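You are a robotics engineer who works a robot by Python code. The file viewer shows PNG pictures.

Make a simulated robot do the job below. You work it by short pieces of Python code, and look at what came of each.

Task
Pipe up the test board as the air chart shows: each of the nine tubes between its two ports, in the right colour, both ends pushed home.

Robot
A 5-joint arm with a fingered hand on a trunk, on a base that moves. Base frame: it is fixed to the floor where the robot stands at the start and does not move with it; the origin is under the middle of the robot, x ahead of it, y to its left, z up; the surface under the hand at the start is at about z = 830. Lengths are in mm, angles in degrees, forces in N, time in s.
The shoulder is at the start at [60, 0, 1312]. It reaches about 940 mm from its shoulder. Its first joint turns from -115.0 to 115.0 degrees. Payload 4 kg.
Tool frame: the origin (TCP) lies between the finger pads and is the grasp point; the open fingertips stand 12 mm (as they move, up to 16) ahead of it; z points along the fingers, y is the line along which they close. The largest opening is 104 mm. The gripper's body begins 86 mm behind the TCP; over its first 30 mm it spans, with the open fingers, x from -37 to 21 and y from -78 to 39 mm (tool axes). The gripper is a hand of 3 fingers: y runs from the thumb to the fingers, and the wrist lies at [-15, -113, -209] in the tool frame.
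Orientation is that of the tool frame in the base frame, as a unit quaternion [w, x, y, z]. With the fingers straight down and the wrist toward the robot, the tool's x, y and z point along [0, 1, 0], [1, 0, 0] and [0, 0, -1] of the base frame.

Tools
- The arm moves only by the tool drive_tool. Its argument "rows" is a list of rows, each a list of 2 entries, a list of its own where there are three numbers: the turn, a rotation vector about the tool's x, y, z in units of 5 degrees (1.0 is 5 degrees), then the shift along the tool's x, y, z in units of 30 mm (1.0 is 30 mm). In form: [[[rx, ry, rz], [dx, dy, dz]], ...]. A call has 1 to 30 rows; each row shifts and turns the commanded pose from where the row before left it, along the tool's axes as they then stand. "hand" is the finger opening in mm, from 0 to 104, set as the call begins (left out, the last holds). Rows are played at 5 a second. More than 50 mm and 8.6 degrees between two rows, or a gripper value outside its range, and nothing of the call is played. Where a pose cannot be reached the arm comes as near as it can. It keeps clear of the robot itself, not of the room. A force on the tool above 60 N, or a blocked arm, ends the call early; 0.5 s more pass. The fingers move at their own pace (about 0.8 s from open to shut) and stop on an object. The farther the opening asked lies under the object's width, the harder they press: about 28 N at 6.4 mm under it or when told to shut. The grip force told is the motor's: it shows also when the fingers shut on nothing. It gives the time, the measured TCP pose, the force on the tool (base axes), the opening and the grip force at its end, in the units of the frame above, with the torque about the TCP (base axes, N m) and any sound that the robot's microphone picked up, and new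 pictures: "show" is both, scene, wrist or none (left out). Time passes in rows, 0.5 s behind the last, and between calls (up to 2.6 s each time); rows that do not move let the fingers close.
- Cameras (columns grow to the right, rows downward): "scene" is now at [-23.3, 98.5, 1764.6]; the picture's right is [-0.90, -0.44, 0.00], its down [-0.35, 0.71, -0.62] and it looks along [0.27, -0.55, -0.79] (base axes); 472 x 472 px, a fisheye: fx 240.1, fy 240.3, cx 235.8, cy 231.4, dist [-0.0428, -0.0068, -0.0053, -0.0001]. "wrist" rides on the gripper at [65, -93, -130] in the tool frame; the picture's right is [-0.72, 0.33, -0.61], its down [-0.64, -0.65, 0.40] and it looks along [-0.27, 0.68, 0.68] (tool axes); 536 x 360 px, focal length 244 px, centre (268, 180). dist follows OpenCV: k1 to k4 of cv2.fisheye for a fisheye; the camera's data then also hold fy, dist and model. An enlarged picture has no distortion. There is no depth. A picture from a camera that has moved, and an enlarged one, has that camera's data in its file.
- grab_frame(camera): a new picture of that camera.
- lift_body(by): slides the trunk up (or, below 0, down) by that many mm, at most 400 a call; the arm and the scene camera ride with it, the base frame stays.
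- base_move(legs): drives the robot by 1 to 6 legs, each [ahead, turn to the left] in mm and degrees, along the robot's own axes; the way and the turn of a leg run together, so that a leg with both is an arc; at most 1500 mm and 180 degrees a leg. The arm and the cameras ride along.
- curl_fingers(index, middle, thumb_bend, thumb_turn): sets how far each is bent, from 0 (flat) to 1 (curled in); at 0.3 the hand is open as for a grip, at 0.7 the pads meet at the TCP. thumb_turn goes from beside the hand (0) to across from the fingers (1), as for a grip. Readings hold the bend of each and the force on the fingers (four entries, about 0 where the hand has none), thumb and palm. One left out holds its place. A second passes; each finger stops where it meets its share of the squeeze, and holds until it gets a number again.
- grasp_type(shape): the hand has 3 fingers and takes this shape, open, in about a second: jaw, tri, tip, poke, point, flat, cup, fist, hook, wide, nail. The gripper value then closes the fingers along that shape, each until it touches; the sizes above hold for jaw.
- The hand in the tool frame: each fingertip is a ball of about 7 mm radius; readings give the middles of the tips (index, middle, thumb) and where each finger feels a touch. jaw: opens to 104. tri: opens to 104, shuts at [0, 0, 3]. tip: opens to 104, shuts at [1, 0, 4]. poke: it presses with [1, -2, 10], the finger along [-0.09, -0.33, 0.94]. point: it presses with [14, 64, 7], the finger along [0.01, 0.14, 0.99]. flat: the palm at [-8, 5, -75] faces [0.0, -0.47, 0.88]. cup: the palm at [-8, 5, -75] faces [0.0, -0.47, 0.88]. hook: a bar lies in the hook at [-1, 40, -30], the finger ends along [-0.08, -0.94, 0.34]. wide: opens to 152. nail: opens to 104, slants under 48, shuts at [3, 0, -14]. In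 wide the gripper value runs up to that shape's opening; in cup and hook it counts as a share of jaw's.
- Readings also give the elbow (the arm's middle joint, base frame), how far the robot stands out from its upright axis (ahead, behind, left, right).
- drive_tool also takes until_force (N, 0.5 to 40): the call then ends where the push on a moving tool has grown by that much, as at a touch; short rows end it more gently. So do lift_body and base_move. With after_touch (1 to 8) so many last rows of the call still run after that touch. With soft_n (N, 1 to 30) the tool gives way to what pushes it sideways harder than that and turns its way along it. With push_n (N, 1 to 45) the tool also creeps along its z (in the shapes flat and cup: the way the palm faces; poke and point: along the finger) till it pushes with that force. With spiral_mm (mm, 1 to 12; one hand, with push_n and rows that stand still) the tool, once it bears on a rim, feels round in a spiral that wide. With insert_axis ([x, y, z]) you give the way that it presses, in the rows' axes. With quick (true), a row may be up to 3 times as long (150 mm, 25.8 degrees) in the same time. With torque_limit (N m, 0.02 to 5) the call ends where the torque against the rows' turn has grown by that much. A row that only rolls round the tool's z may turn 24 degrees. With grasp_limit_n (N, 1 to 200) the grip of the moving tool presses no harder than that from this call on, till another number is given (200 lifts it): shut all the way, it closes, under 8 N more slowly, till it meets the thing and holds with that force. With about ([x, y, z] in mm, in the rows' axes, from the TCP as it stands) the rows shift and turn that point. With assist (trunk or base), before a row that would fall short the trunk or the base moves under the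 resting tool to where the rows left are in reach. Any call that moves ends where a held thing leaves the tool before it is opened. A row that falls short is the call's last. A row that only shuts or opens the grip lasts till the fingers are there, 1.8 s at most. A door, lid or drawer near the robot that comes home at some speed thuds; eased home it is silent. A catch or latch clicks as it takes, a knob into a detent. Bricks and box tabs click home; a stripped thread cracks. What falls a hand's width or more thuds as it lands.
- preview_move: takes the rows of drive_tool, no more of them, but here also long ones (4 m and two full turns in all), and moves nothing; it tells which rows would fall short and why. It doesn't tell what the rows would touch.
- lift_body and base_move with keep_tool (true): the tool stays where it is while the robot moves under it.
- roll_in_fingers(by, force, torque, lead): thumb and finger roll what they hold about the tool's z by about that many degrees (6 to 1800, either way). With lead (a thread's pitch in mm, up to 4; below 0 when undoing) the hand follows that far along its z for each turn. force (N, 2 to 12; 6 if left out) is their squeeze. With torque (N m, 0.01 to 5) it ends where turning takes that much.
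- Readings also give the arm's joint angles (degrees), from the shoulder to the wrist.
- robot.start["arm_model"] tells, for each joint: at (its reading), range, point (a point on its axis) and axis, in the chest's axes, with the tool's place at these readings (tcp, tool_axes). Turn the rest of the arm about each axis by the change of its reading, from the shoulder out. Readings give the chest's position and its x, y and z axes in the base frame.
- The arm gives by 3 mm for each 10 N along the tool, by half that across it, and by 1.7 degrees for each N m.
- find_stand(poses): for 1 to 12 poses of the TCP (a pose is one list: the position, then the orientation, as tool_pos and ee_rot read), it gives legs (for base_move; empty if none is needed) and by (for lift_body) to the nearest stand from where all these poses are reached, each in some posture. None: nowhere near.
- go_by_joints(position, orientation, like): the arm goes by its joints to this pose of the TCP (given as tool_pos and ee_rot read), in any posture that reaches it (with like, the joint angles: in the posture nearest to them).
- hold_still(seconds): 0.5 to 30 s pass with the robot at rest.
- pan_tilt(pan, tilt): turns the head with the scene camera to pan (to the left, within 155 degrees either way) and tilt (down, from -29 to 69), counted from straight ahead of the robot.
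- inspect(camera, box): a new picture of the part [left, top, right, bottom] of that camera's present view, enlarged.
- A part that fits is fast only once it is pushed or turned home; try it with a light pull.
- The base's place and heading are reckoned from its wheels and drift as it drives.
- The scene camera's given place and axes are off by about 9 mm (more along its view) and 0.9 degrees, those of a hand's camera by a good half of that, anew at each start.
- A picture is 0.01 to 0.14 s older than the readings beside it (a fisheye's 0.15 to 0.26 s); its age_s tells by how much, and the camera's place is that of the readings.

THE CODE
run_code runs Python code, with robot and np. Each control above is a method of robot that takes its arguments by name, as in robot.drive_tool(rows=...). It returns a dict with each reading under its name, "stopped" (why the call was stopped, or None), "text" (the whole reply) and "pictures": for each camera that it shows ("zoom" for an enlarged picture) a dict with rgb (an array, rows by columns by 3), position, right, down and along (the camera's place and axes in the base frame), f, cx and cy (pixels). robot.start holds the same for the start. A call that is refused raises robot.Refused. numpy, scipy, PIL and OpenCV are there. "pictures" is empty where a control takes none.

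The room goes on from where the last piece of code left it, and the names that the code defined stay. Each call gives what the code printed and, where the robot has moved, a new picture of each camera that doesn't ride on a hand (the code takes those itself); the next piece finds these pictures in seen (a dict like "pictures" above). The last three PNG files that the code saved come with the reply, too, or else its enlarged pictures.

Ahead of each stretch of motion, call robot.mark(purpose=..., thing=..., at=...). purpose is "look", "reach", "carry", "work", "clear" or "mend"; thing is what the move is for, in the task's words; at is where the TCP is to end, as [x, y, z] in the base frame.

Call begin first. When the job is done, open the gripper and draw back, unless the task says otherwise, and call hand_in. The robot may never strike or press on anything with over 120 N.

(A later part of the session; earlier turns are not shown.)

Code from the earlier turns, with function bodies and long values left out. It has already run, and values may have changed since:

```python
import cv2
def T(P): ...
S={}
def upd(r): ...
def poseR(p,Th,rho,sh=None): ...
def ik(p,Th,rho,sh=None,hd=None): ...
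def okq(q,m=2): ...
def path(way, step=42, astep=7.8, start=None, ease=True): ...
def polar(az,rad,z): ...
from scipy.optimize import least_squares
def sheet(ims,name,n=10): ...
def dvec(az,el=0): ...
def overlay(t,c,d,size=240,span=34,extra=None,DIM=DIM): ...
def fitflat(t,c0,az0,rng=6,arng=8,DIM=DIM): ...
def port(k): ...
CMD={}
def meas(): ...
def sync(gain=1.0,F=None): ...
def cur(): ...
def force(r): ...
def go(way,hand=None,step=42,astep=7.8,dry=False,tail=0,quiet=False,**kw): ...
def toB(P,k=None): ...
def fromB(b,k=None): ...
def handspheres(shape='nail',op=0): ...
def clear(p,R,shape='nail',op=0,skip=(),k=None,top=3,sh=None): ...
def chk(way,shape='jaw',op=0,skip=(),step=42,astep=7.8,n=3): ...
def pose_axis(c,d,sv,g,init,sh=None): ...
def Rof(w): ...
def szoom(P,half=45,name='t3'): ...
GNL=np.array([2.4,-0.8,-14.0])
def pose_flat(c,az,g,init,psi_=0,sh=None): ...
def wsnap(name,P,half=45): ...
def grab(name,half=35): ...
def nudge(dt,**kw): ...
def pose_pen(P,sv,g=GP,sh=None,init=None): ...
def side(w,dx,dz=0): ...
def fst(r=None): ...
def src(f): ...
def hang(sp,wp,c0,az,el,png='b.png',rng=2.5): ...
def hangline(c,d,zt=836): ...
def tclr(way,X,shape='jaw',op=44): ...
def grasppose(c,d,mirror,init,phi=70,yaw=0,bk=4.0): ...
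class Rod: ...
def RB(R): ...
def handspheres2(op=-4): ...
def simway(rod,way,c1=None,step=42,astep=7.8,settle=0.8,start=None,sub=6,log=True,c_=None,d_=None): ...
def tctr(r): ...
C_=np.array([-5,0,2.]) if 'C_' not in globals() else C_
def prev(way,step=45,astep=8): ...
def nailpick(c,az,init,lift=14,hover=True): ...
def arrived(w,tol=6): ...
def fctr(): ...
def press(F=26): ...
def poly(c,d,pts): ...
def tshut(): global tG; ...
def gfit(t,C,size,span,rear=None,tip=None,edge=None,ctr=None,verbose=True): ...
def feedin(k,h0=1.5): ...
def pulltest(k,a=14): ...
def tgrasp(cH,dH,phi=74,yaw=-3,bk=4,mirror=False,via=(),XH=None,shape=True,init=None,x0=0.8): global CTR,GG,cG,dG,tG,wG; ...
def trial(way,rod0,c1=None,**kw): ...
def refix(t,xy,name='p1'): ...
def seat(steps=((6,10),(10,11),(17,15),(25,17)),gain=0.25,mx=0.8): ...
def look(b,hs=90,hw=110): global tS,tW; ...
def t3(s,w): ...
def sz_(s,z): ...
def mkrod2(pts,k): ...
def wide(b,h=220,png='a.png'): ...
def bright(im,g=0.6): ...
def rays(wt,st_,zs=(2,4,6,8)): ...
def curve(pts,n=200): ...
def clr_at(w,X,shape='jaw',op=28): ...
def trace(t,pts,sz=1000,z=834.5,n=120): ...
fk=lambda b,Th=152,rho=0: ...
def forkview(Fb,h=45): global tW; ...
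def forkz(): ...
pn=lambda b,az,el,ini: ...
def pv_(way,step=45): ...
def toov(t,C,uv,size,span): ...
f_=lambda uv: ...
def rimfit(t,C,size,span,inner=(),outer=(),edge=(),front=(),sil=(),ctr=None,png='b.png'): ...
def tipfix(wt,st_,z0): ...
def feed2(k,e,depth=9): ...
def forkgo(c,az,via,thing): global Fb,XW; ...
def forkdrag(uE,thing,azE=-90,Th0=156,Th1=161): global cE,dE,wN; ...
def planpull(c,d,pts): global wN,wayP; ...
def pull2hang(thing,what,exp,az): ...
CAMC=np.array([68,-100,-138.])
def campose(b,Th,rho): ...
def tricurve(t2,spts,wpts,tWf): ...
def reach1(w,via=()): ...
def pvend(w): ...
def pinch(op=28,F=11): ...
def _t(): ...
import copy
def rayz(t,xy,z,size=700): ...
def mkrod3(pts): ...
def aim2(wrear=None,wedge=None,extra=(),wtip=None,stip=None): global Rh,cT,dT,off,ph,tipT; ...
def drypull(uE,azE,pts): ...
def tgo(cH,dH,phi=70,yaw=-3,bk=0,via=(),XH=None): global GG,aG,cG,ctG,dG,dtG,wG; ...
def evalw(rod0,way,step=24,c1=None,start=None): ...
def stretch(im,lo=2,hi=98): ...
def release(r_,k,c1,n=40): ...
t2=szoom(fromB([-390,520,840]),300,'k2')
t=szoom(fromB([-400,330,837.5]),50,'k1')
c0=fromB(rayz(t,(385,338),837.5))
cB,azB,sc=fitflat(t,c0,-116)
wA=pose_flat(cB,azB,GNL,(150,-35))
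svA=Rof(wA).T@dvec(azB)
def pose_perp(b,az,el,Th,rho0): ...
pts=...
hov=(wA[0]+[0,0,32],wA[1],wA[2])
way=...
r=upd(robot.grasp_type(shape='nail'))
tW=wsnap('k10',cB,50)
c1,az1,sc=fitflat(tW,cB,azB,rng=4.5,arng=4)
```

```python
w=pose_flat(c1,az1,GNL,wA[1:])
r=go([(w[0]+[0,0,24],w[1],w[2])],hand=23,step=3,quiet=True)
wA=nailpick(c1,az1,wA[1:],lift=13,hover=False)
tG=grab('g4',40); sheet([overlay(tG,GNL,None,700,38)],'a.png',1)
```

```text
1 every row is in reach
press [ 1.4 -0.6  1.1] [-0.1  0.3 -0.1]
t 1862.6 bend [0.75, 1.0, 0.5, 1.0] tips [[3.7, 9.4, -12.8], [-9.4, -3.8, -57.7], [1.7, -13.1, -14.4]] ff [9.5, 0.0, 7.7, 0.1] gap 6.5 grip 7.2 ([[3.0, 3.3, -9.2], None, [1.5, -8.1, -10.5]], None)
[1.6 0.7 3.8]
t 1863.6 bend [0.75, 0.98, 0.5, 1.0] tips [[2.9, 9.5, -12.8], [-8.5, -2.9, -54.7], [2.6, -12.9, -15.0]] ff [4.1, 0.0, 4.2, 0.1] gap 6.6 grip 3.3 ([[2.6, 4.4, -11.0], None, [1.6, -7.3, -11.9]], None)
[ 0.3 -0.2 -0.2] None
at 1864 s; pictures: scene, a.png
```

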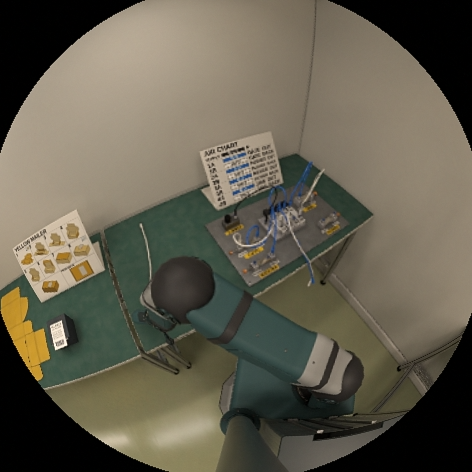

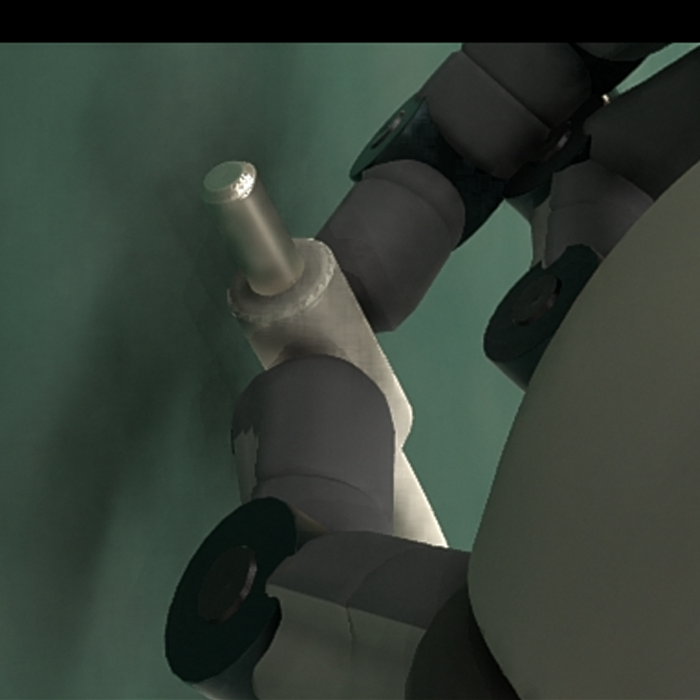

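```python
way=[]; r0=-42
for (b,az,el),Th in zip(pts[1:],(143,153,152,145)):
    w=pose_perp(b,az,el,Th,r0); r0=w[2]; way.append(w)
chk(way,'nail',12,step=20); print(pv_(way,20))
robot.mark(purpose='carry',thing='white tube for KICKER BACK - 3B, end drawn over the front edge to hang',at=[float(x) for x in way[-1][0].round()])
r=go(way,step=18,astep=5,quiet=True); print(r['stopped'],arrived(way[-1]),toB(S['p']).round()); fst(r)
t2=wide([-240,230,800],200)
```

```text
19 rows; least [(0.7, 'index-table', 7), (3.7, 'index-table', 6), (5.0, 'index-table', 8)] IK bad [] q end [-65.  74. 137. -65. -85.]
(19, "would fall short: row 13, 14, 15, 16, 17, 18, 19 (row 13: the arm would meet the robot's body; short by 5.0 mm and 0.0 degrees; th")
None False [-238.  167.  822.]
t 1867.4 bend [0.75, 0.98, 0.5, 1.0] tips [[2.9, 9.5, -12.8], [-8.4, -3.4, -54.9], [2.6, -12.9, -15.0]] ff [4.0, 0.0, 3.9, 0.0] gap 6.6 grip 3.3 ([[2.5, 5.0, -10.6], None, [1.7, -7.3, -11.2]], None)
at 1868 s; pictures: scene, a.png
```

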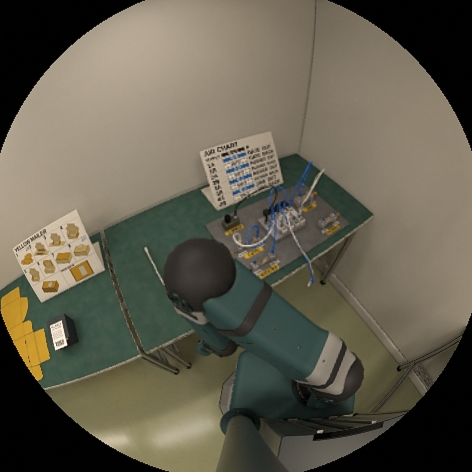

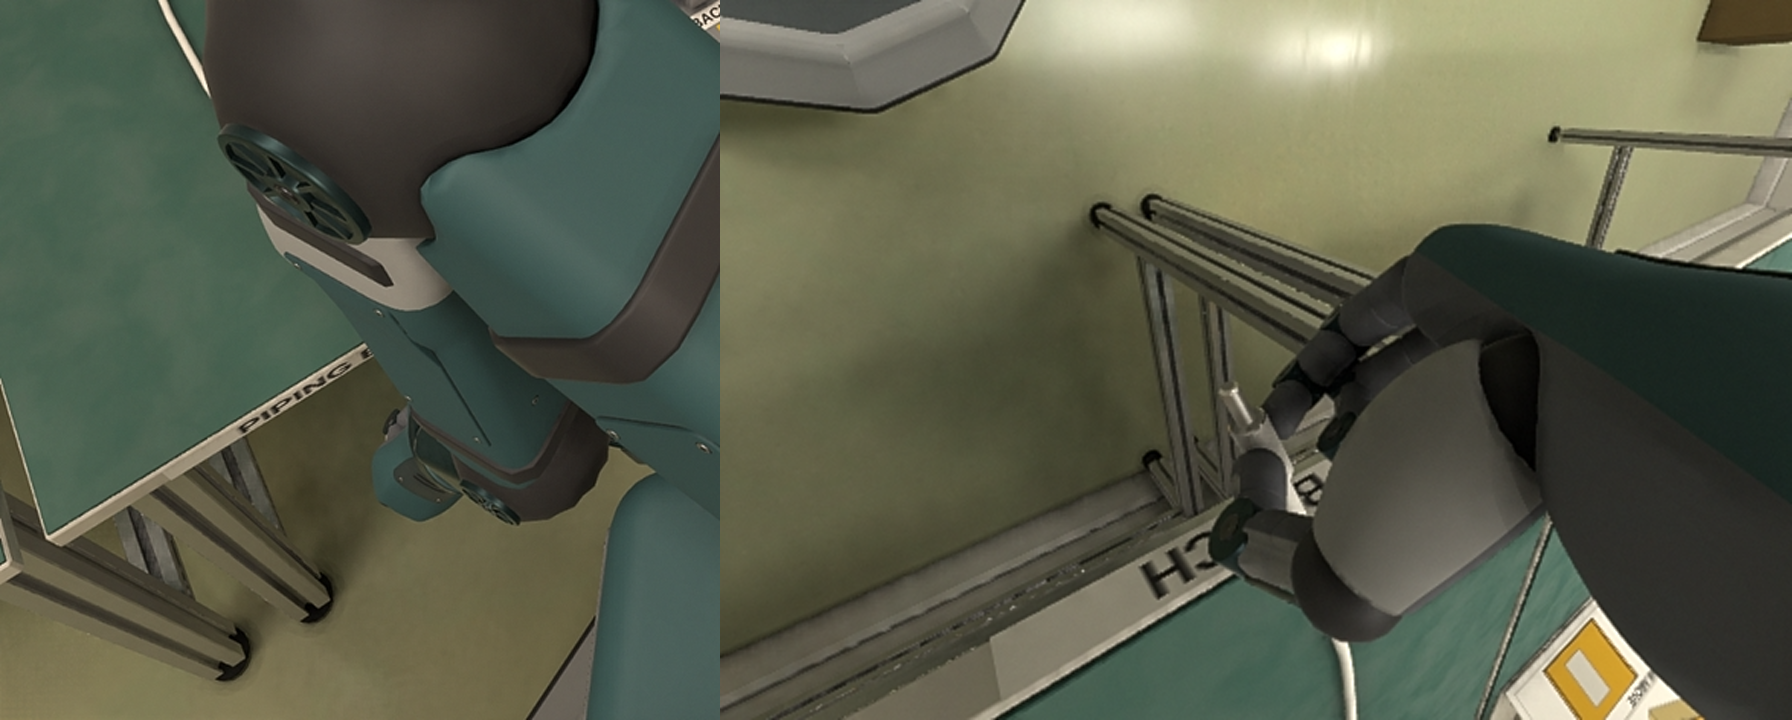

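```python
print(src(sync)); print(toB(CMD['p']).round(),toB(meas()[0]).round())
CMD['p'],CMD['R']=meas(); print(cur()[1:],toB(S['p']+S['R']@GNL).round(),toB(S['p']+S['R']@CAMC).round())
C={'a':[([-228,145,800],-66,-25,165),([-205,135,730],-64,-50,168)],
   'b':[([-240,150,795],-70,-30,162),([-232,140,705],-68,-55,160)],
   'c':[([-225,160,800],-62,-30,160),([-190,155,715],-56,-50,160)],
   'd':[([-240,140,800],-72,-25,172),([-235,125,710],-70,-55,174)]}
for k,v in C.items():
    way=[]; r0=cur()[2]
    for b,az,el,Th in v: w=pose_perp(b,az,el,Th,r0); r0=w[2]; way.append(w); sv=Rof(w).T@dvec(az,el)
    print(k,[np.round(w[1:]).tolist() for w in way],'pivot',np.degrees(np.arctan2(sv[2],sv[0])).round(),[clear(w[0],Rof(w),'nail',12,top=1) for w in way],pv_(way,20))
```

```text
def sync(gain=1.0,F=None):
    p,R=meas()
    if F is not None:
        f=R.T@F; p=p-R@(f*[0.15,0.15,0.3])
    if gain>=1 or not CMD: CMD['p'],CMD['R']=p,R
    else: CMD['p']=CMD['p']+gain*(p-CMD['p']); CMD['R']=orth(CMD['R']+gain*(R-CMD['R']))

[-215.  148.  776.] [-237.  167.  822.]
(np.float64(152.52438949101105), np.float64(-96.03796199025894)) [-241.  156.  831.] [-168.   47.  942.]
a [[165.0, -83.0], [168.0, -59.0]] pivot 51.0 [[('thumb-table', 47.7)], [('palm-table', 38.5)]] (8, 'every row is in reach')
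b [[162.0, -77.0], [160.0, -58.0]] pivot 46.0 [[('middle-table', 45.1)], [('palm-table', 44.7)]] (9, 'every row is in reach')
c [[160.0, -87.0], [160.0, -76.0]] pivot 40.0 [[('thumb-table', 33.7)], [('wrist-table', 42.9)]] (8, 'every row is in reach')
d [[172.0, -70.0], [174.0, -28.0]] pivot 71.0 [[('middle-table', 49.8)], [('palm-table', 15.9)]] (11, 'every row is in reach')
at 1868 s; pictures: scene
```

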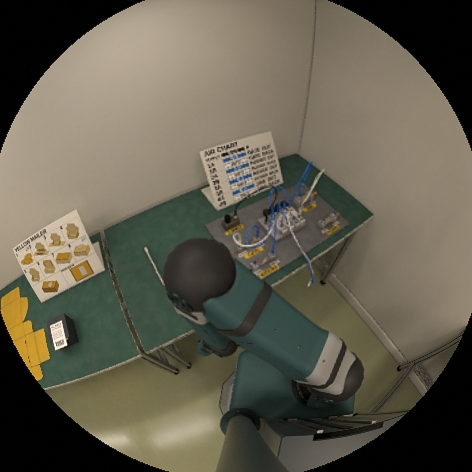

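```python
way=[]; r0=cur()[2]
for b,az,el,Th in [([-222,155,795],-62,-30,159),([-184,150,688],-58,-52,156)]: w=pose_perp(b,az,el,Th,r0); r0=w[2]; way.append(w); sv=Rof(w).T@dvec(az,el)
print([np.round(w[1:]).tolist() for w in way],np.degrees(np.arctan2(sv[2],sv[0])).round()); chk(way,'nail',12,step=18); assert prev(way)
r=go(way,step=16,astep=5,quiet=True); print(r['stopped'],arrived(way[-1]),toB(S['p']).round()); fst(r)
t2=wide([-220,200,760],160)
```

```text
[[159.0, -88.0], [156.0, -77.0]] 37.0
10 rows; least [(37.8, 'thumb-table', 1), (39.1, 'thumb-table', 2), (40.2, 'thumb-table', 0)] IK bad [] q end [-60.  75. 124. -43. -77.]
6 every row is in reach
None True [-178.  157.  677.]
t 1870.2 bend [0.75, 0.97, 0.5, 1.0] tips [[3.6, 8.9, -14.2], [-9.1, -3.5, -53.7], [2.4, -12.8, -15.0]] ff [3.4, 0.1, 3.3, 0.1] gap 6.2 grip 3.0 ([[3.0, 4.0, -10.2], None, [1.9, -8.5, -13.0]], None)
at 1870 s; pictures: scene, a.png
```

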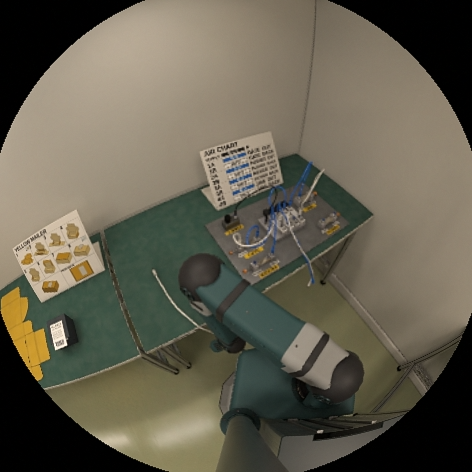

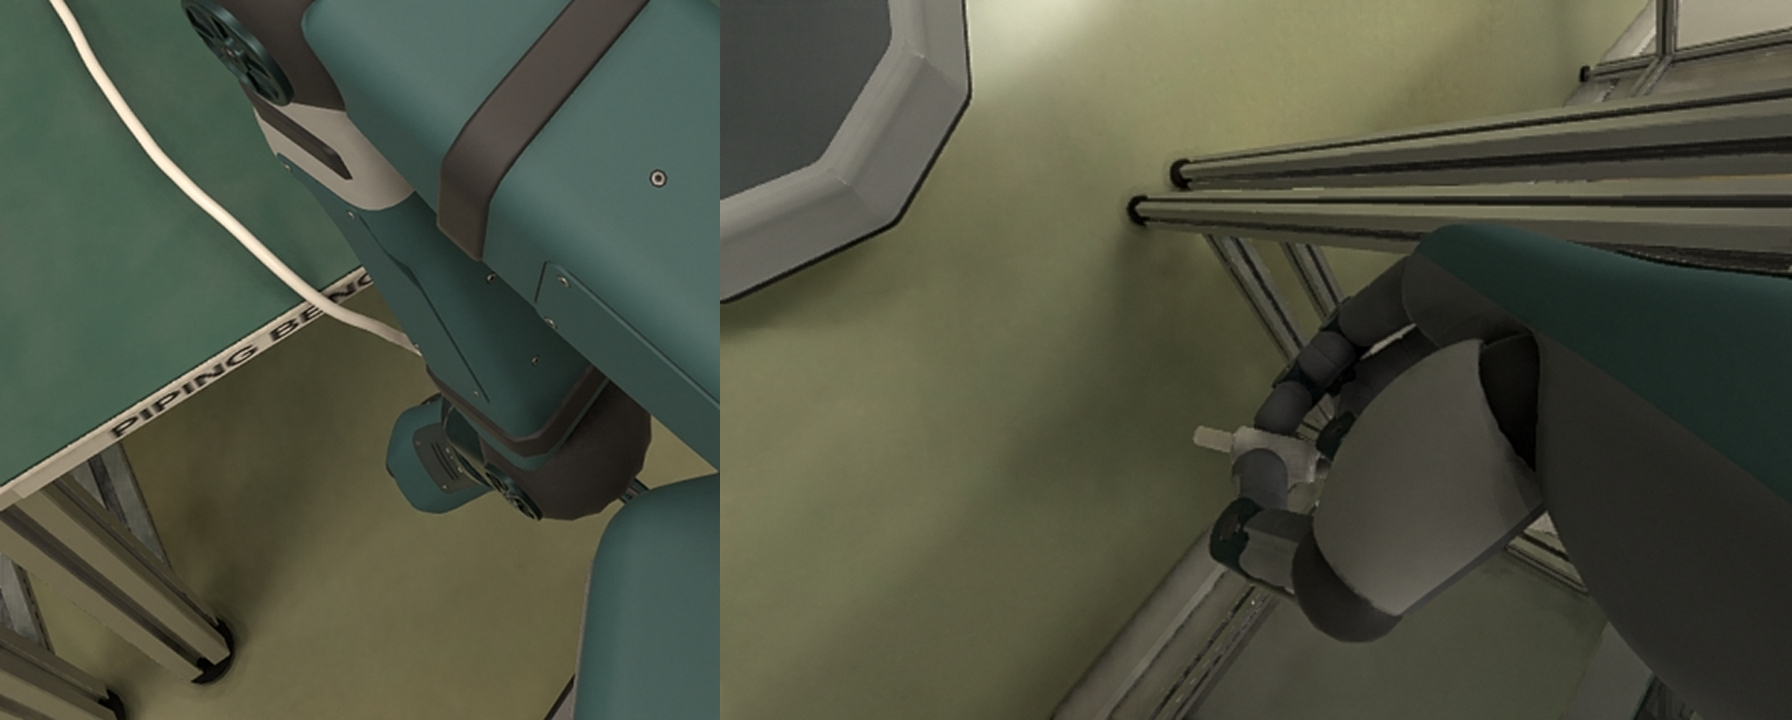

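```python
print('edge',rayz(t2,(318,296),835,720).round(),rayz(t2,(160,160),835,720).round(),rayz(t2,(55,0),835,720).round())
p,R=meas(); print(RB(R).T.round(2),toB(p).round(),cur()[1:]); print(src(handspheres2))
cS=toB(p+R@np.array([2.5,-2,-11.]))
far=np.array([-325,480,837.5]); dfar=np.array([-0.05,1,0]); dfar/=np.linalg.norm(dfar)
rf=Rod([far,(-320,380,834.5),(-300,280,838),(-272,207,836),(-225,160,770),cS],Lg=115,me=30,N=32)
for i in range(40): rf.step(far,dfar,cS,None,h=0.05,it=3,damp=10)
def simfree(rod0,way,shape='nail',op=40,step=16,settle=8,start=None):
    r_=copy.deepcopy(rod0); p0,th0,rh0=cur() if start is None else start; Z,poses=path(way,step,7.8,start=np.r_[p0,th0,rh0]); Z=np.r_[[np.r_[p0,th0,rh0]]*3,Z,[Z[-1]]*settle]
    names,sp=handspheres(shape,op); out=[]
    for i in range(1,len(Z)):
        for k in range(1,6):
            z=Z[i-1]+(Z[i]-Z[i-1])*k/5; Rb=RB(poseR(z[:3],z[3],z[4])[0]); pb=toB(z[:3]); Sx=np.c_[pb+sp[:,:3]@Rb.T,sp[:,3]]
            r_.step(far,dfar,None,None,Sx,h=0.04,it=2,damp=2.5)
        D=np.linalg.norm(Sx[:,None,:3]-r_.x[None],axis=2)-Sx[:,3:4]-3; j=np.unravel_index(D.argmin(),D.shape)
        if i%2==0: out.append((r_.x[-1].round().astype(int).tolist(),names[j[0]],int(D.min())))
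    print(out); return r_
rh_=copy.deepcopy(rf)
for i in range(80): rh_.step(far,dfar,h=0.05,it=3,damp=5)
print(rh_.end())
```

```text
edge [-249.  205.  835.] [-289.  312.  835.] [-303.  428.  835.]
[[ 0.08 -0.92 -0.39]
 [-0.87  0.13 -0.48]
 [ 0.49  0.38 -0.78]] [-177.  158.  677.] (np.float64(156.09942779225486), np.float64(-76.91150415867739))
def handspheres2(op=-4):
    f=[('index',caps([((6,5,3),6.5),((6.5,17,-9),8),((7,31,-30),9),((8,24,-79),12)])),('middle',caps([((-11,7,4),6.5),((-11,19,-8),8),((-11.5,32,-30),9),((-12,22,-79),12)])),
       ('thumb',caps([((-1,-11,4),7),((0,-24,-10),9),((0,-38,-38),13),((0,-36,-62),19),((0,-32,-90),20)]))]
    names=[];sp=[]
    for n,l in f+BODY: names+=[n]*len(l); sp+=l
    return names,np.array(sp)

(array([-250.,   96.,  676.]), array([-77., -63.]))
at 1870 s; pictures: none, as the robot has not moved
```

```python
far=np.array([-305,478,837.5]); dfar=np.array([-0.03,1,0]); dfar/=np.linalg.norm(dfar)
rf=Rod([far,(-303,428,834.5),(-289,312,838),(-249,207,836),(-215,160,770),cS],Lg=115,me=30,N=32)
for i in range(40): rf.step(far,dfar,cS,None,h=0.05,it=3,damp=10)
rh_=copy.deepcopy(rf)
for i in range(80): rh_.step(far,dfar,h=0.05,it=3,damp=5)
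print(rh_.end())
exp=np.array([-218,108,680.]); wG=grasppose(fromB(exp),dvec(-70,-68),False,(155,22),phi=70,yaw=-3,bk=-1); print(np.round(wG[1:]),toB(side(wG,62,8)[0]).round())
C={'up':[(fromB([-176,135,745]),163,-74),(fromB([-150,122,795]),168,-55),(fromB([-110,125,770]),166,-10),side(wG,62,8)],
   'right':[(fromB([-165,128,700]),162,-70),(fromB([-120,122,730]),164,-40),(fromB([-110,125,710]),162,0),side(wG,62,8)],
   'up2':[(fromB([-160,135,735]),163,-72),(fromB([-115,130,760]),166,-42),(fromB([-110,128,725]),162,0),side(wG,62,8)]}
for k,v in C.items(): print(k,pv_(v,25)); chk(v,'nail',50,step=25); simfree(rf,v,op=50,step=22)
```

```text
(array([-261.,   95.,  670.]), array([-82., -65.]))
[158.  27.] [-154.  103.  680.]
up (20, 'every row is in reach')
20 rows; least [(6.8, 'index-table', 14), (8.4, 'index-table', 15), (8.8, 'index-table', 13)] IK bad [] q end [-47.  77. 130. -49.  27.]
[([-194, 132, 671], 'palm', 0), ([-186, 105, 690], 'middle', 0), ([-166, 74, 737], 'middle', 0), ([-143, 87, 723], 'index', 1), ([-227, 106, 672], 'index', 22), ([-193, 111, 677], 'index', 24), ([-207, 106, 676], 'index', 52), ([-202, 106, 677], 'index', 76), ([-205, 104, 677], 'palm', 91), ([-205, 102, 678], 'thumb', 80), ([-210, 94, 680], 'thumb', 53), ([-211, 96, 679], 'thumb', 48), ([-212, 95, 679], 'thumb', 48), ([-212, 96, 679], 'thumb', 48), ([-212, 96, 679], 'thumb', 49)]
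right (17, 'every row is in reach')
17 rows; least [(14.9, 'palm-table', 11), (15.0, 'palm-table', 10), (15.5, 'palm-table', 12)] IK bad [] q end [-47.  77. 130. -49.  27.]
[([-194, 132, 671], 'palm', 0), ([-182, 103, 693], 'middle', 0), ([-168, 100, 713], 'middle', -2), ([-154, 97, 714], 'middle', -2), ([-148, 104, 720], 'middle', -2), ([-146, 113, 731], 'middle', -1), ([-129, 133, 741], 'middle', -5), ([-103, 164, 728], 'middle', -6), ([-7, 145, 784], 'palm', 32), ([-7, 143, 785], 'palm', 61), ([-8, 142, 784], 'palm', 60), ([-9, 141, 783], 'palm', 59), ([-10, 141, 783], 'palm', 58), ([-10, 140, 782], 'palm', 57)]
up2 (19, 'every row is in reach')
19 rows; least [(7.8, 'index-table', 12), (7.9, 'index-table', 13), (9.5, 'index-table', 11)] IK bad [] q end [-47.  77. 130. -49.  27.]
[([-194, 132, 671], 'palm', 0), ([-176, 109, 693], 'middle', 0), ([-154, 84, 737], 'middle', 0), ([-141, 71, 737], 'middle', 0), ([-140, 74, 746], 'middle', -1), ([-149, 86, 753], 'middle', 0), ([-146, 121, 743], 'middle', -1), ([-9, 143, 780], 'palm', 0), ([-18, 136, 773], 'palm', 0), ([-27, 131, 766], 'palm', 30), ([-27, 131, 766], 'palm', 40), ([-27, 131, 766], 'palm', 40), ([-27, 131, 766], 'palm', 40), ([-27, 131, 766], 'palm', 40)]
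at 1870 s; pictures: scene
```

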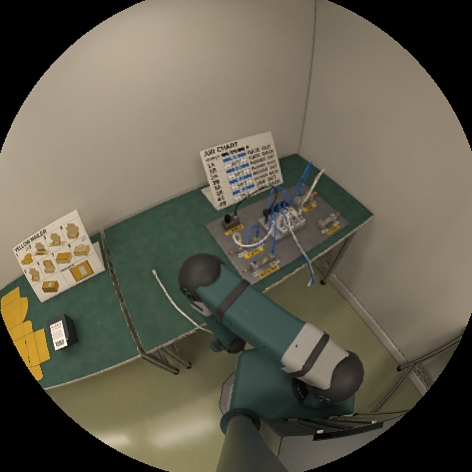

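```python
C={'up':[(fromB([-184,138,745]),162,-74),(fromB([-168,118,800]),166,-60),(fromB([-120,105,790]),165,-20),side(wG,62,8)],
   'upL':[(fromB([-195,135,745]),162,-72),(fromB([-180,112,800]),166,-58),(fromB([-125,100,785]),164,-15),side(wG,62,8)],
   'up2':[(fromB([-178,132,735]),162,-72),(fromB([-150,112,770]),165,-50),(fromB([-118,100,745]),162,-8),side(wG,62,8)]}
for k,v in C.items():
    print(k,pv_(v,25)); chk(v,'jaw',50,step=25)
    for op in (100,45): simfree(rf,v,'jaw',op=op,step=22,settle=4)
print(clear(*meas(),'jaw',104))
```

```text
up (20, 'every row is in reach')
20 rows; least [(32.9, 'middle-table', 13), (33.3, 'middle-table', 14), (34.1, 'middle-table', 12)] IK bad [] q end [-47.  77. 130. -49.  27.]
[([-219, 154, 655], 'middle', 0), ([-220, 126, 662], 'middle', -1), ([-225, 101, 673], 'middle', 0), ([-184, 94, 699], 'middle', 0), ([-141, 126, 714], 'middle', 0), ([-302, 89, 676], 'index', 59), ([-244, 98, 670], 'index', 72), ([-261, 94, 671], 'index', 99), ([-257, 95, 671], 'index', 115), ([-258, 95, 670], 'palm', 119), ([-258, 95, 670], 'thumb', 101), ([-258, 95, 670], 'thumb', 93), ([-258, 95, 670], 'thumb', 93)]
[([-201, 140, 664], 'palm', 0), ([-205, 123, 669], 'middle', 0), ([-187, 97, 693], 'middle', 0), ([-155, 79, 743], 'middle', 0), ([-173, 118, 684], 'middle', 25), ([-255, 100, 670], 'index', 57), ([-222, 105, 672], 'index', 67), ([-235, 103, 670], 'index', 87), ([-230, 102, 672], 'index', 95), ([-232, 101, 672], 'index', 92), ([-232, 101, 672], 'thumb', 73), ([-232, 100, 672], 'thumb', 65), ([-232, 100, 673], 'thumb', 65)]
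upL (20, "would fall short: row 6, 7, 8, 18 (row 6: the arm would meet the robot's body; short by 18.0 mm and 6.0 degrees; another posture o")
21 rows; least [(38.0, 'middle-table', 14), (38.1, 'middle-table', 15), (39.0, 'middle-table', 13)] IK bad [] q end [-47.  77. 130. -49.  27.]
[([-219, 154, 655], 'middle', 0), ([-225, 119, 664], 'middle', -1), ([-245, 100, 669], 'middle', 0), ([-219, 75, 695], 'index', 0), ([-177, 87, 711], 'middle', 0), ([-222, 113, 669], 'index', 25), ([-269, 91, 672], 'index', 61), ([-255, 95, 671], 'index', 83), ([-258, 95, 670], 'index', 104), ([-257, 95, 671], 'index', 117), ([-258, 95, 671], 'palm', 115), ([-258, 95, 671], 'thumb', 92), ([-258, 95, 670], 'thumb', 92), ([-258, 95, 670], 'thumb', 92)]
[([-201, 140, 664], 'palm', 0), ([-220, 117, 666], 'middle', 0), ([-213, 86, 688], 'middle', 0), ([-177, 81, 718], 'middle', 0), ([-266, 89, 673], 'middle', 42), ([-255, 92, 673], 'index', 55), ([-260, 96, 669], 'index', 74), ([-258, 95, 670], 'index', 94), ([-259, 95, 670], 'index', 109), ([-259, 95, 670], 'index', 117), ([-259, 95, 670], 'thumb', 109), ([-259, 95, 670], 'thumb', 89), ([-259, 95, 670], 'thumb', 89), ([-259, 95, 670], 'thumb', 89)]
up2 (18, 'every row is in reach')
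19 rows; least [(38.4, 'middle-table', 12), (38.4, 'middle-table', 13), (38.8, 'middle-table', 11)] IK bad [] q end [-47.  77. 130. -49.  27.]
[([-219, 154, 655], 'middle', 0), ([-224, 131, 660], 'middle', 0), ([-207, 108, 675], 'index', 0), ([-165, 128, 690], 'middle', 0), ([-263, 95, 670], 'index', 41), ([-258, 98, 669], 'index', 64), ([-259, 94, 671], 'index', 91), ([-259, 95, 670], 'index', 114), ([-259, 95, 670], 'palm', 123), ([-259, 95, 670], 'thumb', 104), ([-259, 95, 670], 'thumb', 94), ([-259, 95, 670], 'thumb', 94)]
[([-201, 140, 664], 'palm', 0), ([-203, 120, 671], 'middle', 0), ([-176, 104, 696], 'index', 0), ([-139, 121, 721], 'middle', 0), ([-300, 91, 674], 'index', 70), ([-247, 98, 670], 'index', 71), ([-263, 95, 670], 'index', 98), ([-258, 95, 670], 'palm', 115), ([-260, 95, 670], 'palm', 123), ([-259, 95, 670], 'thumb', 98), ([-259, 95, 670], 'thumb', 89), ([-260, 95, 670], 'thumb', 89)]
[('palm-table', 53.8), ('thumb-board', 173.4), ('thumb-kicker', 214.5)]
at 1870 s; pictures: scene
```

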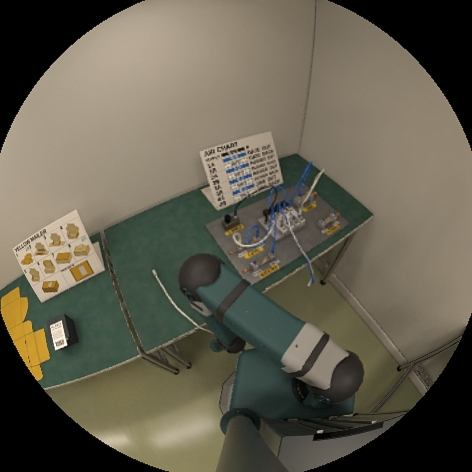

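```python
exp=np.array([-232,104,678.]); wG=grasppose(fromB(exp),dvec(-74,-66),False,(155,22),phi=70,yaw=-3,bk=-1)
way=[(fromB([-180,132,738]),162,-72),(fromB([-155,112,778]),165,-50),(fromB([-125,100,748]),162,-8),side(wG,66,8)]
print(pv_(way+[wG],25)); assert prev(way)
robot.mark(purpose='clear',thing='white tube for KICKER BACK - 3B, hanging end',at=[float(x) for x in way[1][0].round()])
r=upd(robot.grasp_type(shape='tri')); fst(r)
r=go(way[:2],step=22,quiet=True,grasp_limit_n=200); print(r['stopped'],arrived(way[1]),T(force(r)).round(1))
robot.mark(purpose='reach',thing='white tube for KICKER BACK - 3B, first end',at=[float(x) for x in wG[0].round()])
r=go(way[2:],step=24,hand=36,quiet=True); print(r['stopped'],arrived(way[-1]))
look(exp+[0,0,10],75,75)
```

```text
(22, "would fall short: row 5, 6, 18 (row 5: the arm would meet the robot's body; short by 13.0 mm and 7.0 degrees; another posture of t")
17 would fall short: row 3, 4 (row 3: the arm would meet the robot's body; short by 7.0 mm and 2.0 degrees; another posture of the arm reaches the last pose; with assist the robot looks for a place from which the rows are in reach)
Traceback (most recent call last):
  File "code746", line 3, in <module>
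    print(pv_(way+[wG],25)); assert prev(way)
                                    ~~~~^^^^^
AssertionError
at 1870 s; pictures: scene
```

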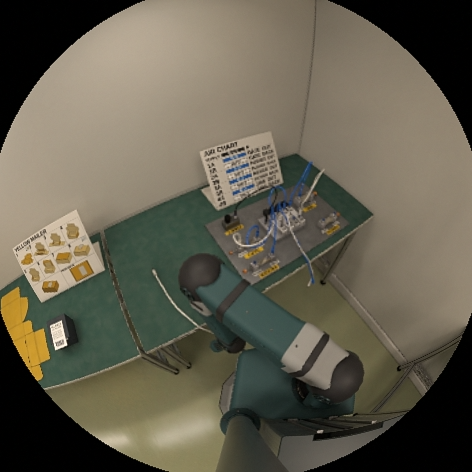

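```python
for ex in ([-232,104,678.],[-215,106,678.],[-250,98,675.]):
  wG=grasppose(fromB(ex),dvec(-74,-66),False,(155,22),phi=70,yaw=-3,bk=-1)
  for wy in ([(fromB([-178,138,738]),163,-72),(fromB([-150,122,775]),167,-50),(fromB([-122,110,745]),164,-8),side(wG,66,4)],):
    print(ex,np.round(wG[1:]),toB(wy[-1][0]).round(),pv_(wy+[wG],22)); chk(wy,'jaw',70,step=25)
```

```text
[-232, 104, 678.0] [160.  30.] [-165.   96.  673.] (23, 'every row is in reach')
19 rows; least [(21.3, 'middle-table', 12), (21.7, 'middle-table', 13), (21.9, 'middle-table', 11)] IK bad [] q end [-49.  78. 129. -47.  30.]
[-215, 106, 678.0] [160.  28.] [-148.   96.  674.] (22, 'every row is in reach')
19 rows; least [(21.3, 'middle-table', 12), (21.6, 'middle-table', 13), (21.9, 'middle-table', 11)] IK bad [] q end [-45.  78. 130. -47.  28.]
[-250, 98, 675.0] [160.  32.] [-183.   92.  669.] (23, 'every row is in reach')
19 rows; least [(21.2, 'middle-table', 12), (21.7, 'middle-table', 11), (22.4, 'middle-table', 13)] IK bad [] q end [-52.  78. 129. -47.  32.]
at 1870 s; pictures: scene
```

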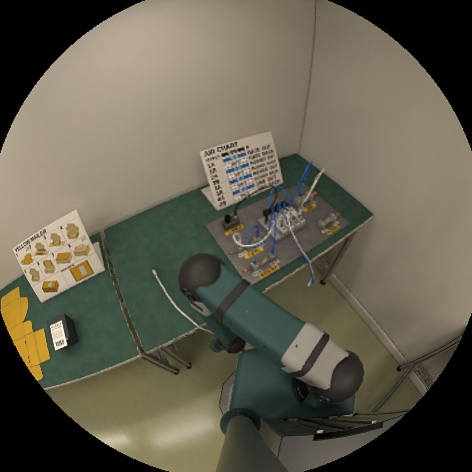

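```python
exp=np.array([-228,105,678.]); wG=grasppose(fromB(exp),dvec(-74,-66),False,(155,22),phi=70,yaw=-3,bk=-1)
way=[(fromB([-178,138,738]),163,-72),(fromB([-150,122,775]),167,-50),(fromB([-122,110,745]),164,-8),side(wG,66,4)]
assert 'every' in pv_(way,22)[1]
robot.mark(purpose='clear',thing='white tube for KICKER BACK - 3B, hanging end',at=[float(x) for x in way[1][0].round()])
r=upd(robot.grasp_type(shape='tri')); fst(r)
r=go(way[:2],step=22,quiet=True,grasp_limit_n=200); print(r['stopped'],arrived(way[1]),T(force(r)).round(1)); assert arrived(way[1])
robot.mark(purpose='reach',thing='white tube for KICKER BACK - 3B, first end',at=[float(x) for x in wG[0].round()])
r=go(way[2:],step=24,hand=36,quiet=True); print(r['stopped'],arrived(way[-1]))
look(exp+[0,0,10],75,75)
```

```text
t 1871.2 bend [0.31, 0.33, 0.33, 0.97] tips [[8.2, 57.0, 2.8], [-9.9, 55.1, 4.7], [1.4, -58.4, 1.8]] ff [0.1, 0.0, 0.1, 0.0] gap 97.3 grip 0.0 ('', None)
None True [-0.6 -0.4  0.1]
None True
at 1877 s; pictures: scene, a.png
```

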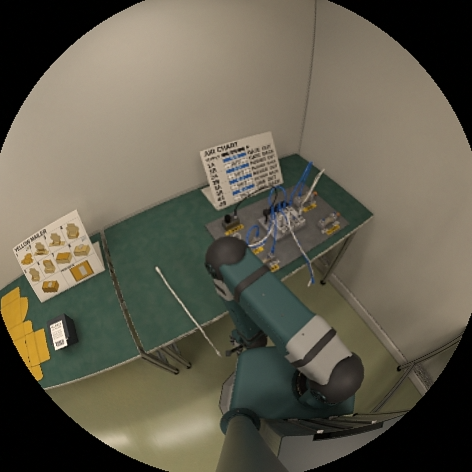

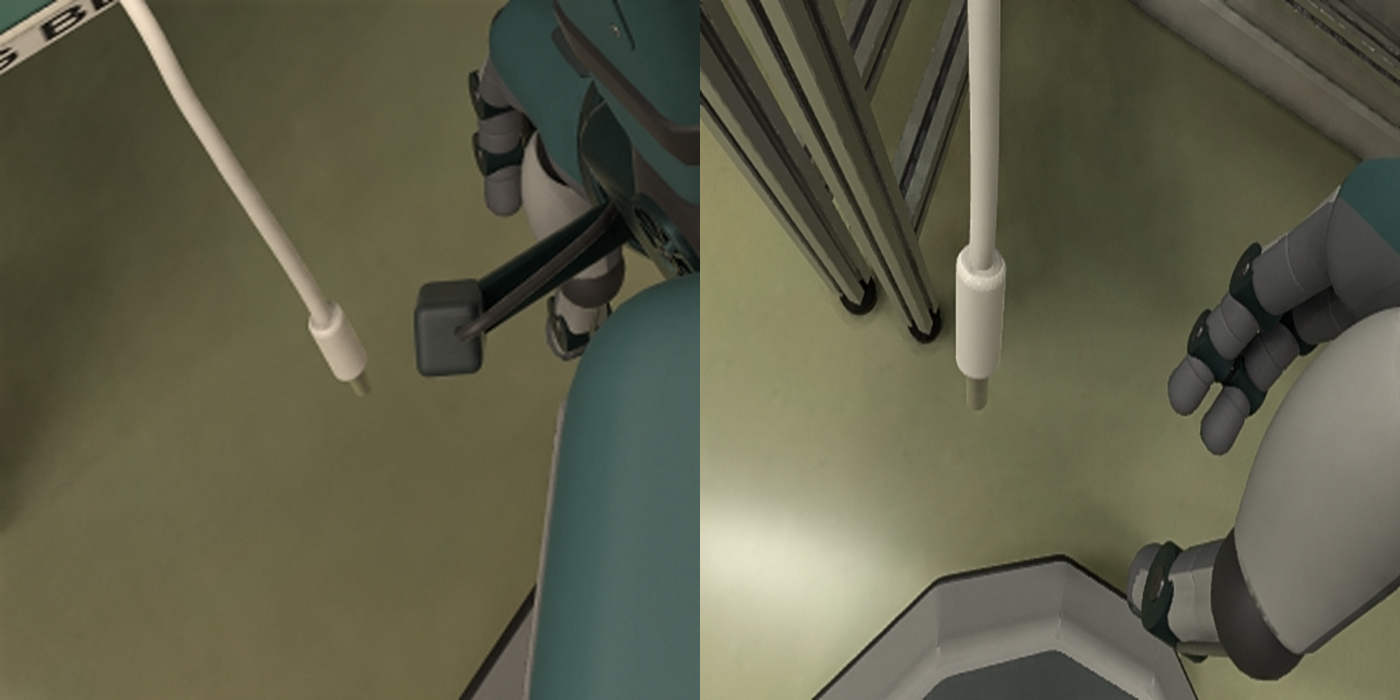

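```python
cH,dH=hang([(363,390),(350,367),(326,320)],[(977,404),(977,366),(981,262)],[-232,105,700],-76,-60)
XH=hangline(cH,dH)
w=grasppose(cH,dH,False,cur()[1:],phi=70,yaw=-3,bk=-1); print(np.round(w[1:]),ik(*w).round(),clear(w[0],Rof(w),'jaw',30,top=1)); print(pv_([side(w,36),w],15)); tclr([side(w,36),w],XH,op=28)
```

```text
B [-236.3  105.4  700.8] az,el [-87. -62.] tip [-235.    93.5  677.8] cost 5.1
B [-235.9  104.5  702.1] az,el [-87.2 -67.3] scores [np.float64(0.46), np.float64(0.6)]
[158.  37.] [-61.  71. 131. -44.  37.] [('palm-table', 43.2)]
(7, "would fall short: row 5, 6, 7 (row 5: the arm would meet the robot's body; short by 12.0 mm and 2.0 degrees; the last pose is in r")
tube clearance [(8.6, 'palm', 6), (14.7, 'palm', 5), (20.2, 'index', 4)] of 7
at 1877 s; pictures: scene, b.png
```

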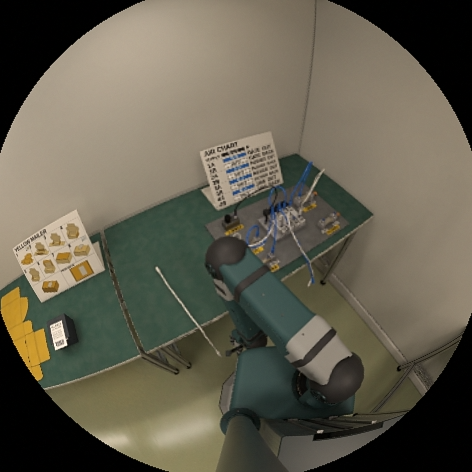

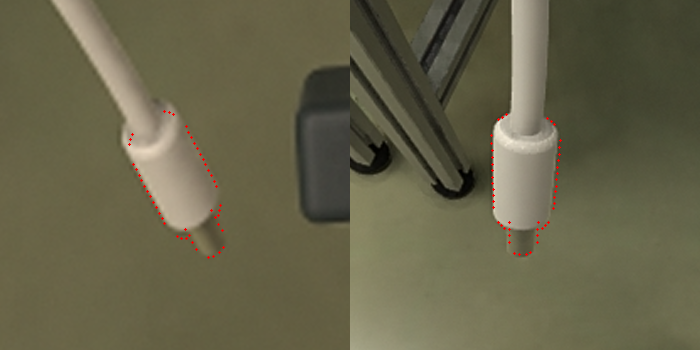

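```python
dH=dvec(-87,-64.5)
for phi,yaw in ((70,-3),(70,-8),(72,-8),(72,-12),(74,-12)):
    w=grasppose(cH,dH,False,cur()[1:],phi=phi,yaw=yaw,bk=-1); print(phi,yaw,np.round(w[1:]),clear(w[0],Rof(w),'jaw',30,top=1),pv_([side(w,36),w,side(w,-4)],15)); tclr([side(w,36),w],XH,op=28)
```

```text
70 -3 [161.  38.] [('palm-table', 38.9)] (7, 'every row is in reach')
tube clearance [(9.4, 'palm', 6), (15.4, 'index', 5), (20.1, 'index', 4)] of 7
70 -8 [156.  35.] [('palm-table', 45.2)] (7, "would fall short: row 5, 6, 7 (row 5: the arm would meet the robot's body; short by 15.0 mm and 2.0 degrees; the last pose is in r")
tube clearance [(5.9, 'palm', 6), (12.2, 'palm', 5), (20.4, 'index', 4)] of 7
72 -8 [157.  33.] [('palm-table', 43.7)] (7, "would fall short: row 5, 6, 7 (row 5: the arm would meet the robot's body; short by 15.0 mm and 3.0 degrees; the last pose is in r")
tube clearance [(3.2, 'palm', 6), (9.8, 'palm', 5), (20.7, 'index', 4)] of 7
72 -12 [153.  31.] [('palm-table', 48.6)] (7, "would fall short: row 4, 5, 6, 7 (row 4: the arm would meet the robot's body; short by 6.0 mm and 1.0 degrees; the last pose is in")
tube clearance [(0.8, 'palm', 6), (7.7, 'palm', 5), (21.0, 'index', 4)] of 7
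74 -12 [154.  28.] [('palm-table', 47.8)] (7, "would fall short: row 4, 5, 6, 7 (row 4: the arm would meet the robot's body; short by 4.0 mm and 1.0 degrees; the last pose is in")
tube clearance [(-1.8, 'palm', 6), (5.2, 'palm', 5), (20.0, 'palm', 4)] of 7
at 1877 s; pictures: scene
```

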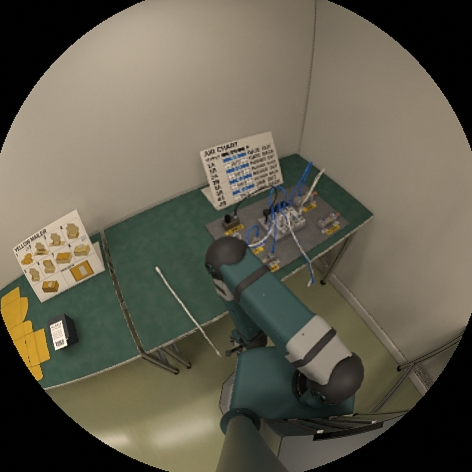

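```python
tgo(cH,dH,phi=71,yaw=0.5,bk=-1.5,XH=XH); print(arrived(wG,3))
r=upd(robot.hold_still(seconds=0.5)); aG=grab('g2',36); c_=np.array([0.8,0.8,3.8])
sheet([overlay(aG,c_,dtG,600,30,extra=[(c_-12.7*dtG,0.4)])],'a.png',1)
```

```text
[165.  39.] [-61.  69. 129. -33.  39.] [('palm-table', 33.7)]
tube clearance [(10.9, 'palm', 6), (15.3, 'index', 5), (20.1, 'index', 4)] of 7
2 every row is in reach
wrist [-1.   1.6 -0.2] [-85. -66.] 0.56 scene [1.  0.6 0.1] [-109.  -74.] 0.41
err [-1.6 -1.3 -1. ]
[-0.3 -0.5  1.4] [-0.33  0.01  0.95]
True
at 1879 s; pictures: scene, b.png, a.png
```

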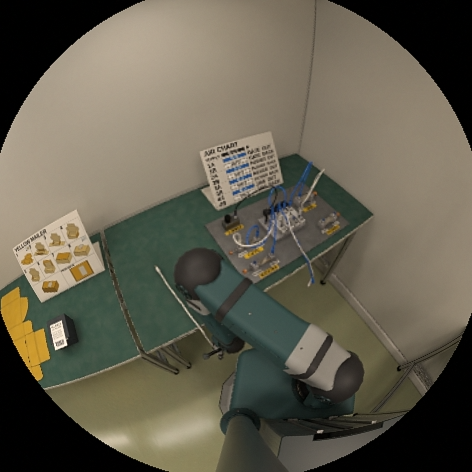

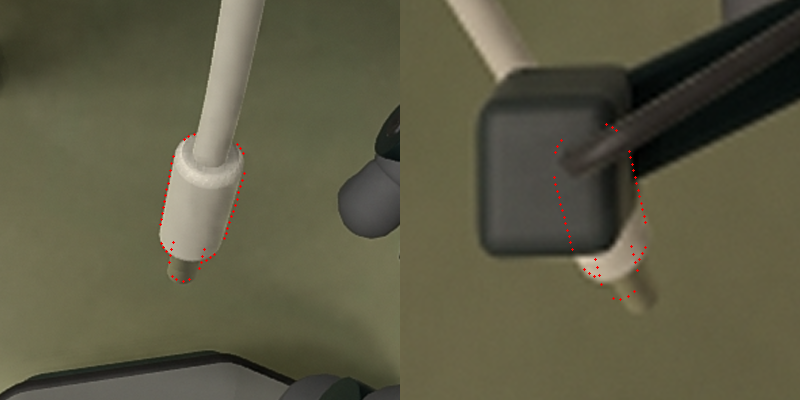

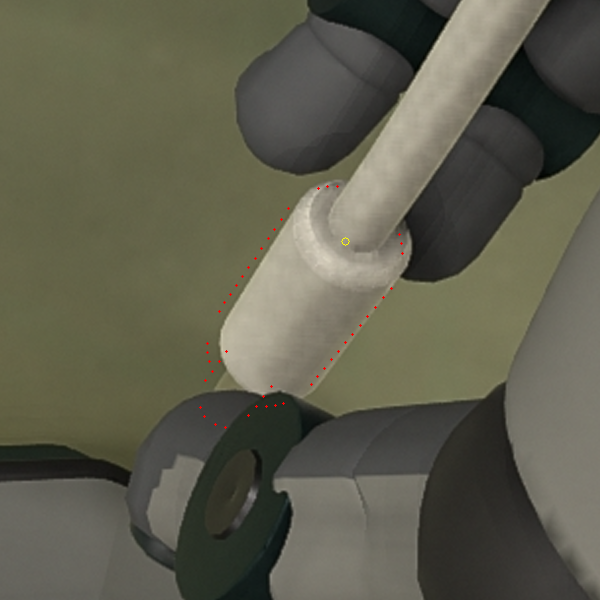

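```python
r=nudge(list(np.array([-0.6,0,0])-1.5*dtG),quiet=True,tail=1)
r=tshut(); sheet([overlay(tG,C_,None,600,30)],'a.png',1)
t1=szoom(fromB([90,340,930]),130,'k1'); sheet([cv2.resize(np.asarray(t1['rgb']),(700,700),interpolation=cv2.INTER_CUBIC)],'b.png',1)
```

```text
t 1881.9 bend [0.71, 0.68, 0.69, 1.0] tips [[7.8, 2.9, 4.0], [-8.0, 9.1, 5.4], [1.1, -9.5, 3.1]] ff [2.3, 6.1, 7.5, 0.0] gap 0.0 grip 7.6 ([[5.8, 2.7, 1.2], [-5.5, 6.3, 5.3], [0.3, -4.5, 4.4]], None)
   axis pts [[2.6, 2.4, -3.3], [-1.8, 2.1, 5.2], [-0.6, 0.9, 5.8]]
t 1882.8 bend [0.71, 0.68, 0.69, 1.0] tips [[8.4, 3.1, 2.9], [-8.0, 9.1, 5.4], [1.7, -9.2, 3.0]] ff [2.2, 6.8, 7.5, 0.0] gap 0.0 grip 6.7 ([[5.6, 2.9, 1.9], [-5.0, 6.3, 6.0], [1.1, -3.8, 4.1]], None)
   axis pts [[0.3, 2.5, 0.0], [-0.9, 2.5, 6.8], [0.5, 1.7, 5.2]]
at 1883 s; pictures: scene, a.png, b.png
```

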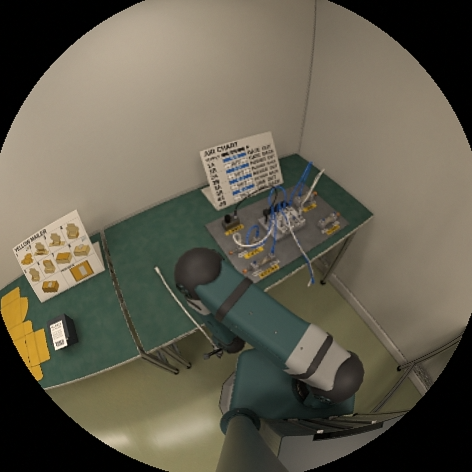

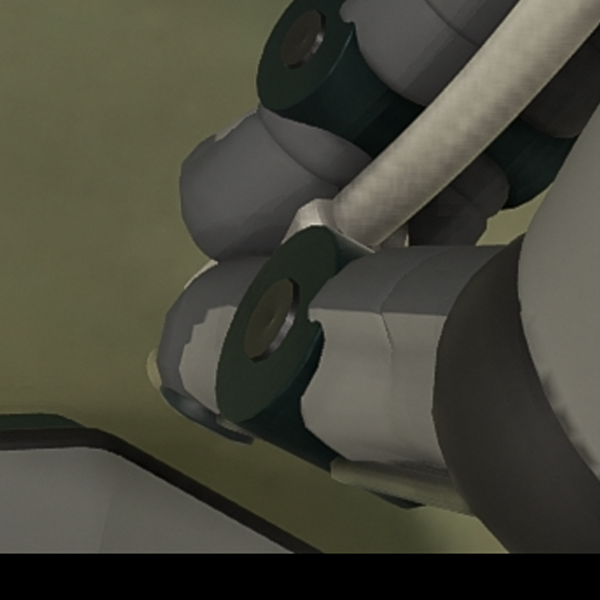

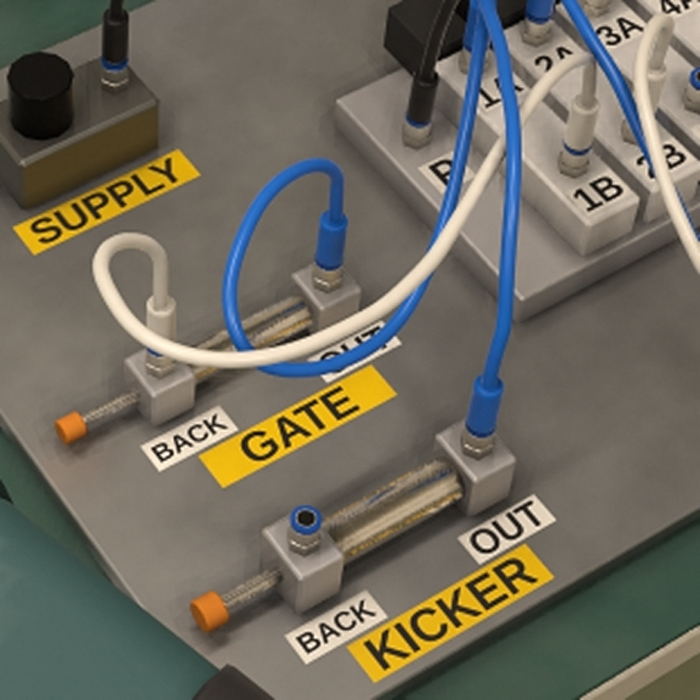

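```python
CTR=(fctr()+tctr(r))/2; dT=dtG.copy(); print(CTR.round(1))
cT,dT=gfit(tG,C_,600,30,rear=(360,218),tip=(172,370)); tipT=cT+26*dT
Pk=port('KB'); d_=np.array([-0.2,0.0,0.98]); wp=pose_pen(Pk+[0,0,18],d_,cT+26*d_,init=(140,15)); print(toB(wp[0]).round(),wp[1:],ik(*wp).round(),clear(wp[0],Rof(wp),'jaw',4,top=3))
def mkrod3(pts,Lg=125):
    p,R=meas(); c=toB(p+R@cT); d=RB(R)@dT
    r_=Rod([c,c-d*60]+list(pts),Lg=Lg,me=30,N=32)
    for i in range(40): r_.step(c,d,h=0.05,it=3,damp=10)
    return r_
rod=mkrod3([(-240,165,805),(-243,207,835),(-260,300,834.5),(-290,490,837.5)]); print(rod.end(),toB(cur()[0]).round(),cur()[1:])
up=[(fromB([-222,122,800]),168,28),(fromB([-212,160,885]),166,16),(fromB([-200,236,1000]),153,5),(fromB([-170,254,1140]),146,-5),(polar(84,430,1272),138,-12)]
sw=[(polar(54,435,1280),138,-16),(polar(38,425,1274),141,-20),(polar(27,413,1266),143,-22)]
chk(up+sw,'jaw',4,step=32); print(pv_(up+sw))
rod1=copy.deepcopy(rod); tr=simway(rod1,up+sw,step=32,log=4,settle=2.4)
```

```text
[-1.   1.5  4.2]
c [-0.5  1.7  6.9] d [-0.14 -0.07  0.99] tip [-4.2  0.  32.5] cost 2.2
[ 54. 304. 937.] (np.float64(141.49022779844637), np.float64(18.732179438625096)) [-20.  33. 127. -19.  19.] [('palm-KOt', 37.2), ('middle-KB', 39.7), ('middle-kicker', 57.6)]
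(array([-292.,  496.,  837.]), array([109.,   3.])) [-236.  107.  704.] (np.float64(164.20394385386712), np.float64(39.00720494057587))
35 rows; least [(20.8, 'palm-table', 2), (22.6, 'palm-table', 1), (25.8, 'index-table', 3)] IK bad [] q end [ 19. -15. 120.  37. -22.]
(25, 'every row is in reach')
4 [-220.  125.  812.] [168.  26.] end [-291.  571.  837.] [100.   3.] pull(x,y) [17. 16.] [[18.0, 21.0, -50.0], [20.0, 24.0, -54.0]]
8 [-209.  186.  921.] [163.  12.] end [-288.  592.  837.] [91.  4.] pull(x,y) [20. 23.] [[18.0, 24.0, -43.0]]
12 [-193.  240. 1030.] [151.   3.] end [-287.  597.  837.] [ 90. -23.] pull(x,y) [26. 38.] [[16.0, 22.0, -32.0], [18.0, 26.0, -34.0]]
16 [-166.  256. 1152.] [145.  -6.] end [-290.  457.  837.] [100. -65.] pull(x,y) [29. 45.] []
20 [-101.  262. 1259.] [139. -11.] end [-266.  187.  916.] [-137.  -81.] pull(x,y) [57. -8.] []
24 [  21.  247. 1278.] [138. -14.] end [-136.  283.  925.] [152. -85.] pull(x,y) [58.  2.] []
28 [ 137.  199. 1280.] [138. -16.] end [ -9. 252. 924.] [168. -86.] pull(x,y) [58. -1.] []
32 [ 224.  110. 1274.] [141. -20.] end [113. 223. 916.] [133. -86.] pull(x,y) [57.  9.] []
36 [ 260.   41. 1266.] [143. -22.] end [197. 153. 901.] [-28. -89.] pull(x,y) [56. 16.] []
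40 [ 260.   41. 1266.] [143. -22.] end [180. 167. 905.] [127. -87.] pull(x,y) [56. 15.] []
44 [ 260.   41. 1266.] [143. -22.] end [182. 170. 905.] [121. -87.] pull(x,y) [56. 16.] []
46 [ 260.   41. 1266.] [143. -22.] end [183. 167. 905.] [123. -87.] pull(x,y) [56. 15.] []
at 1883 s; pictures: scene
```

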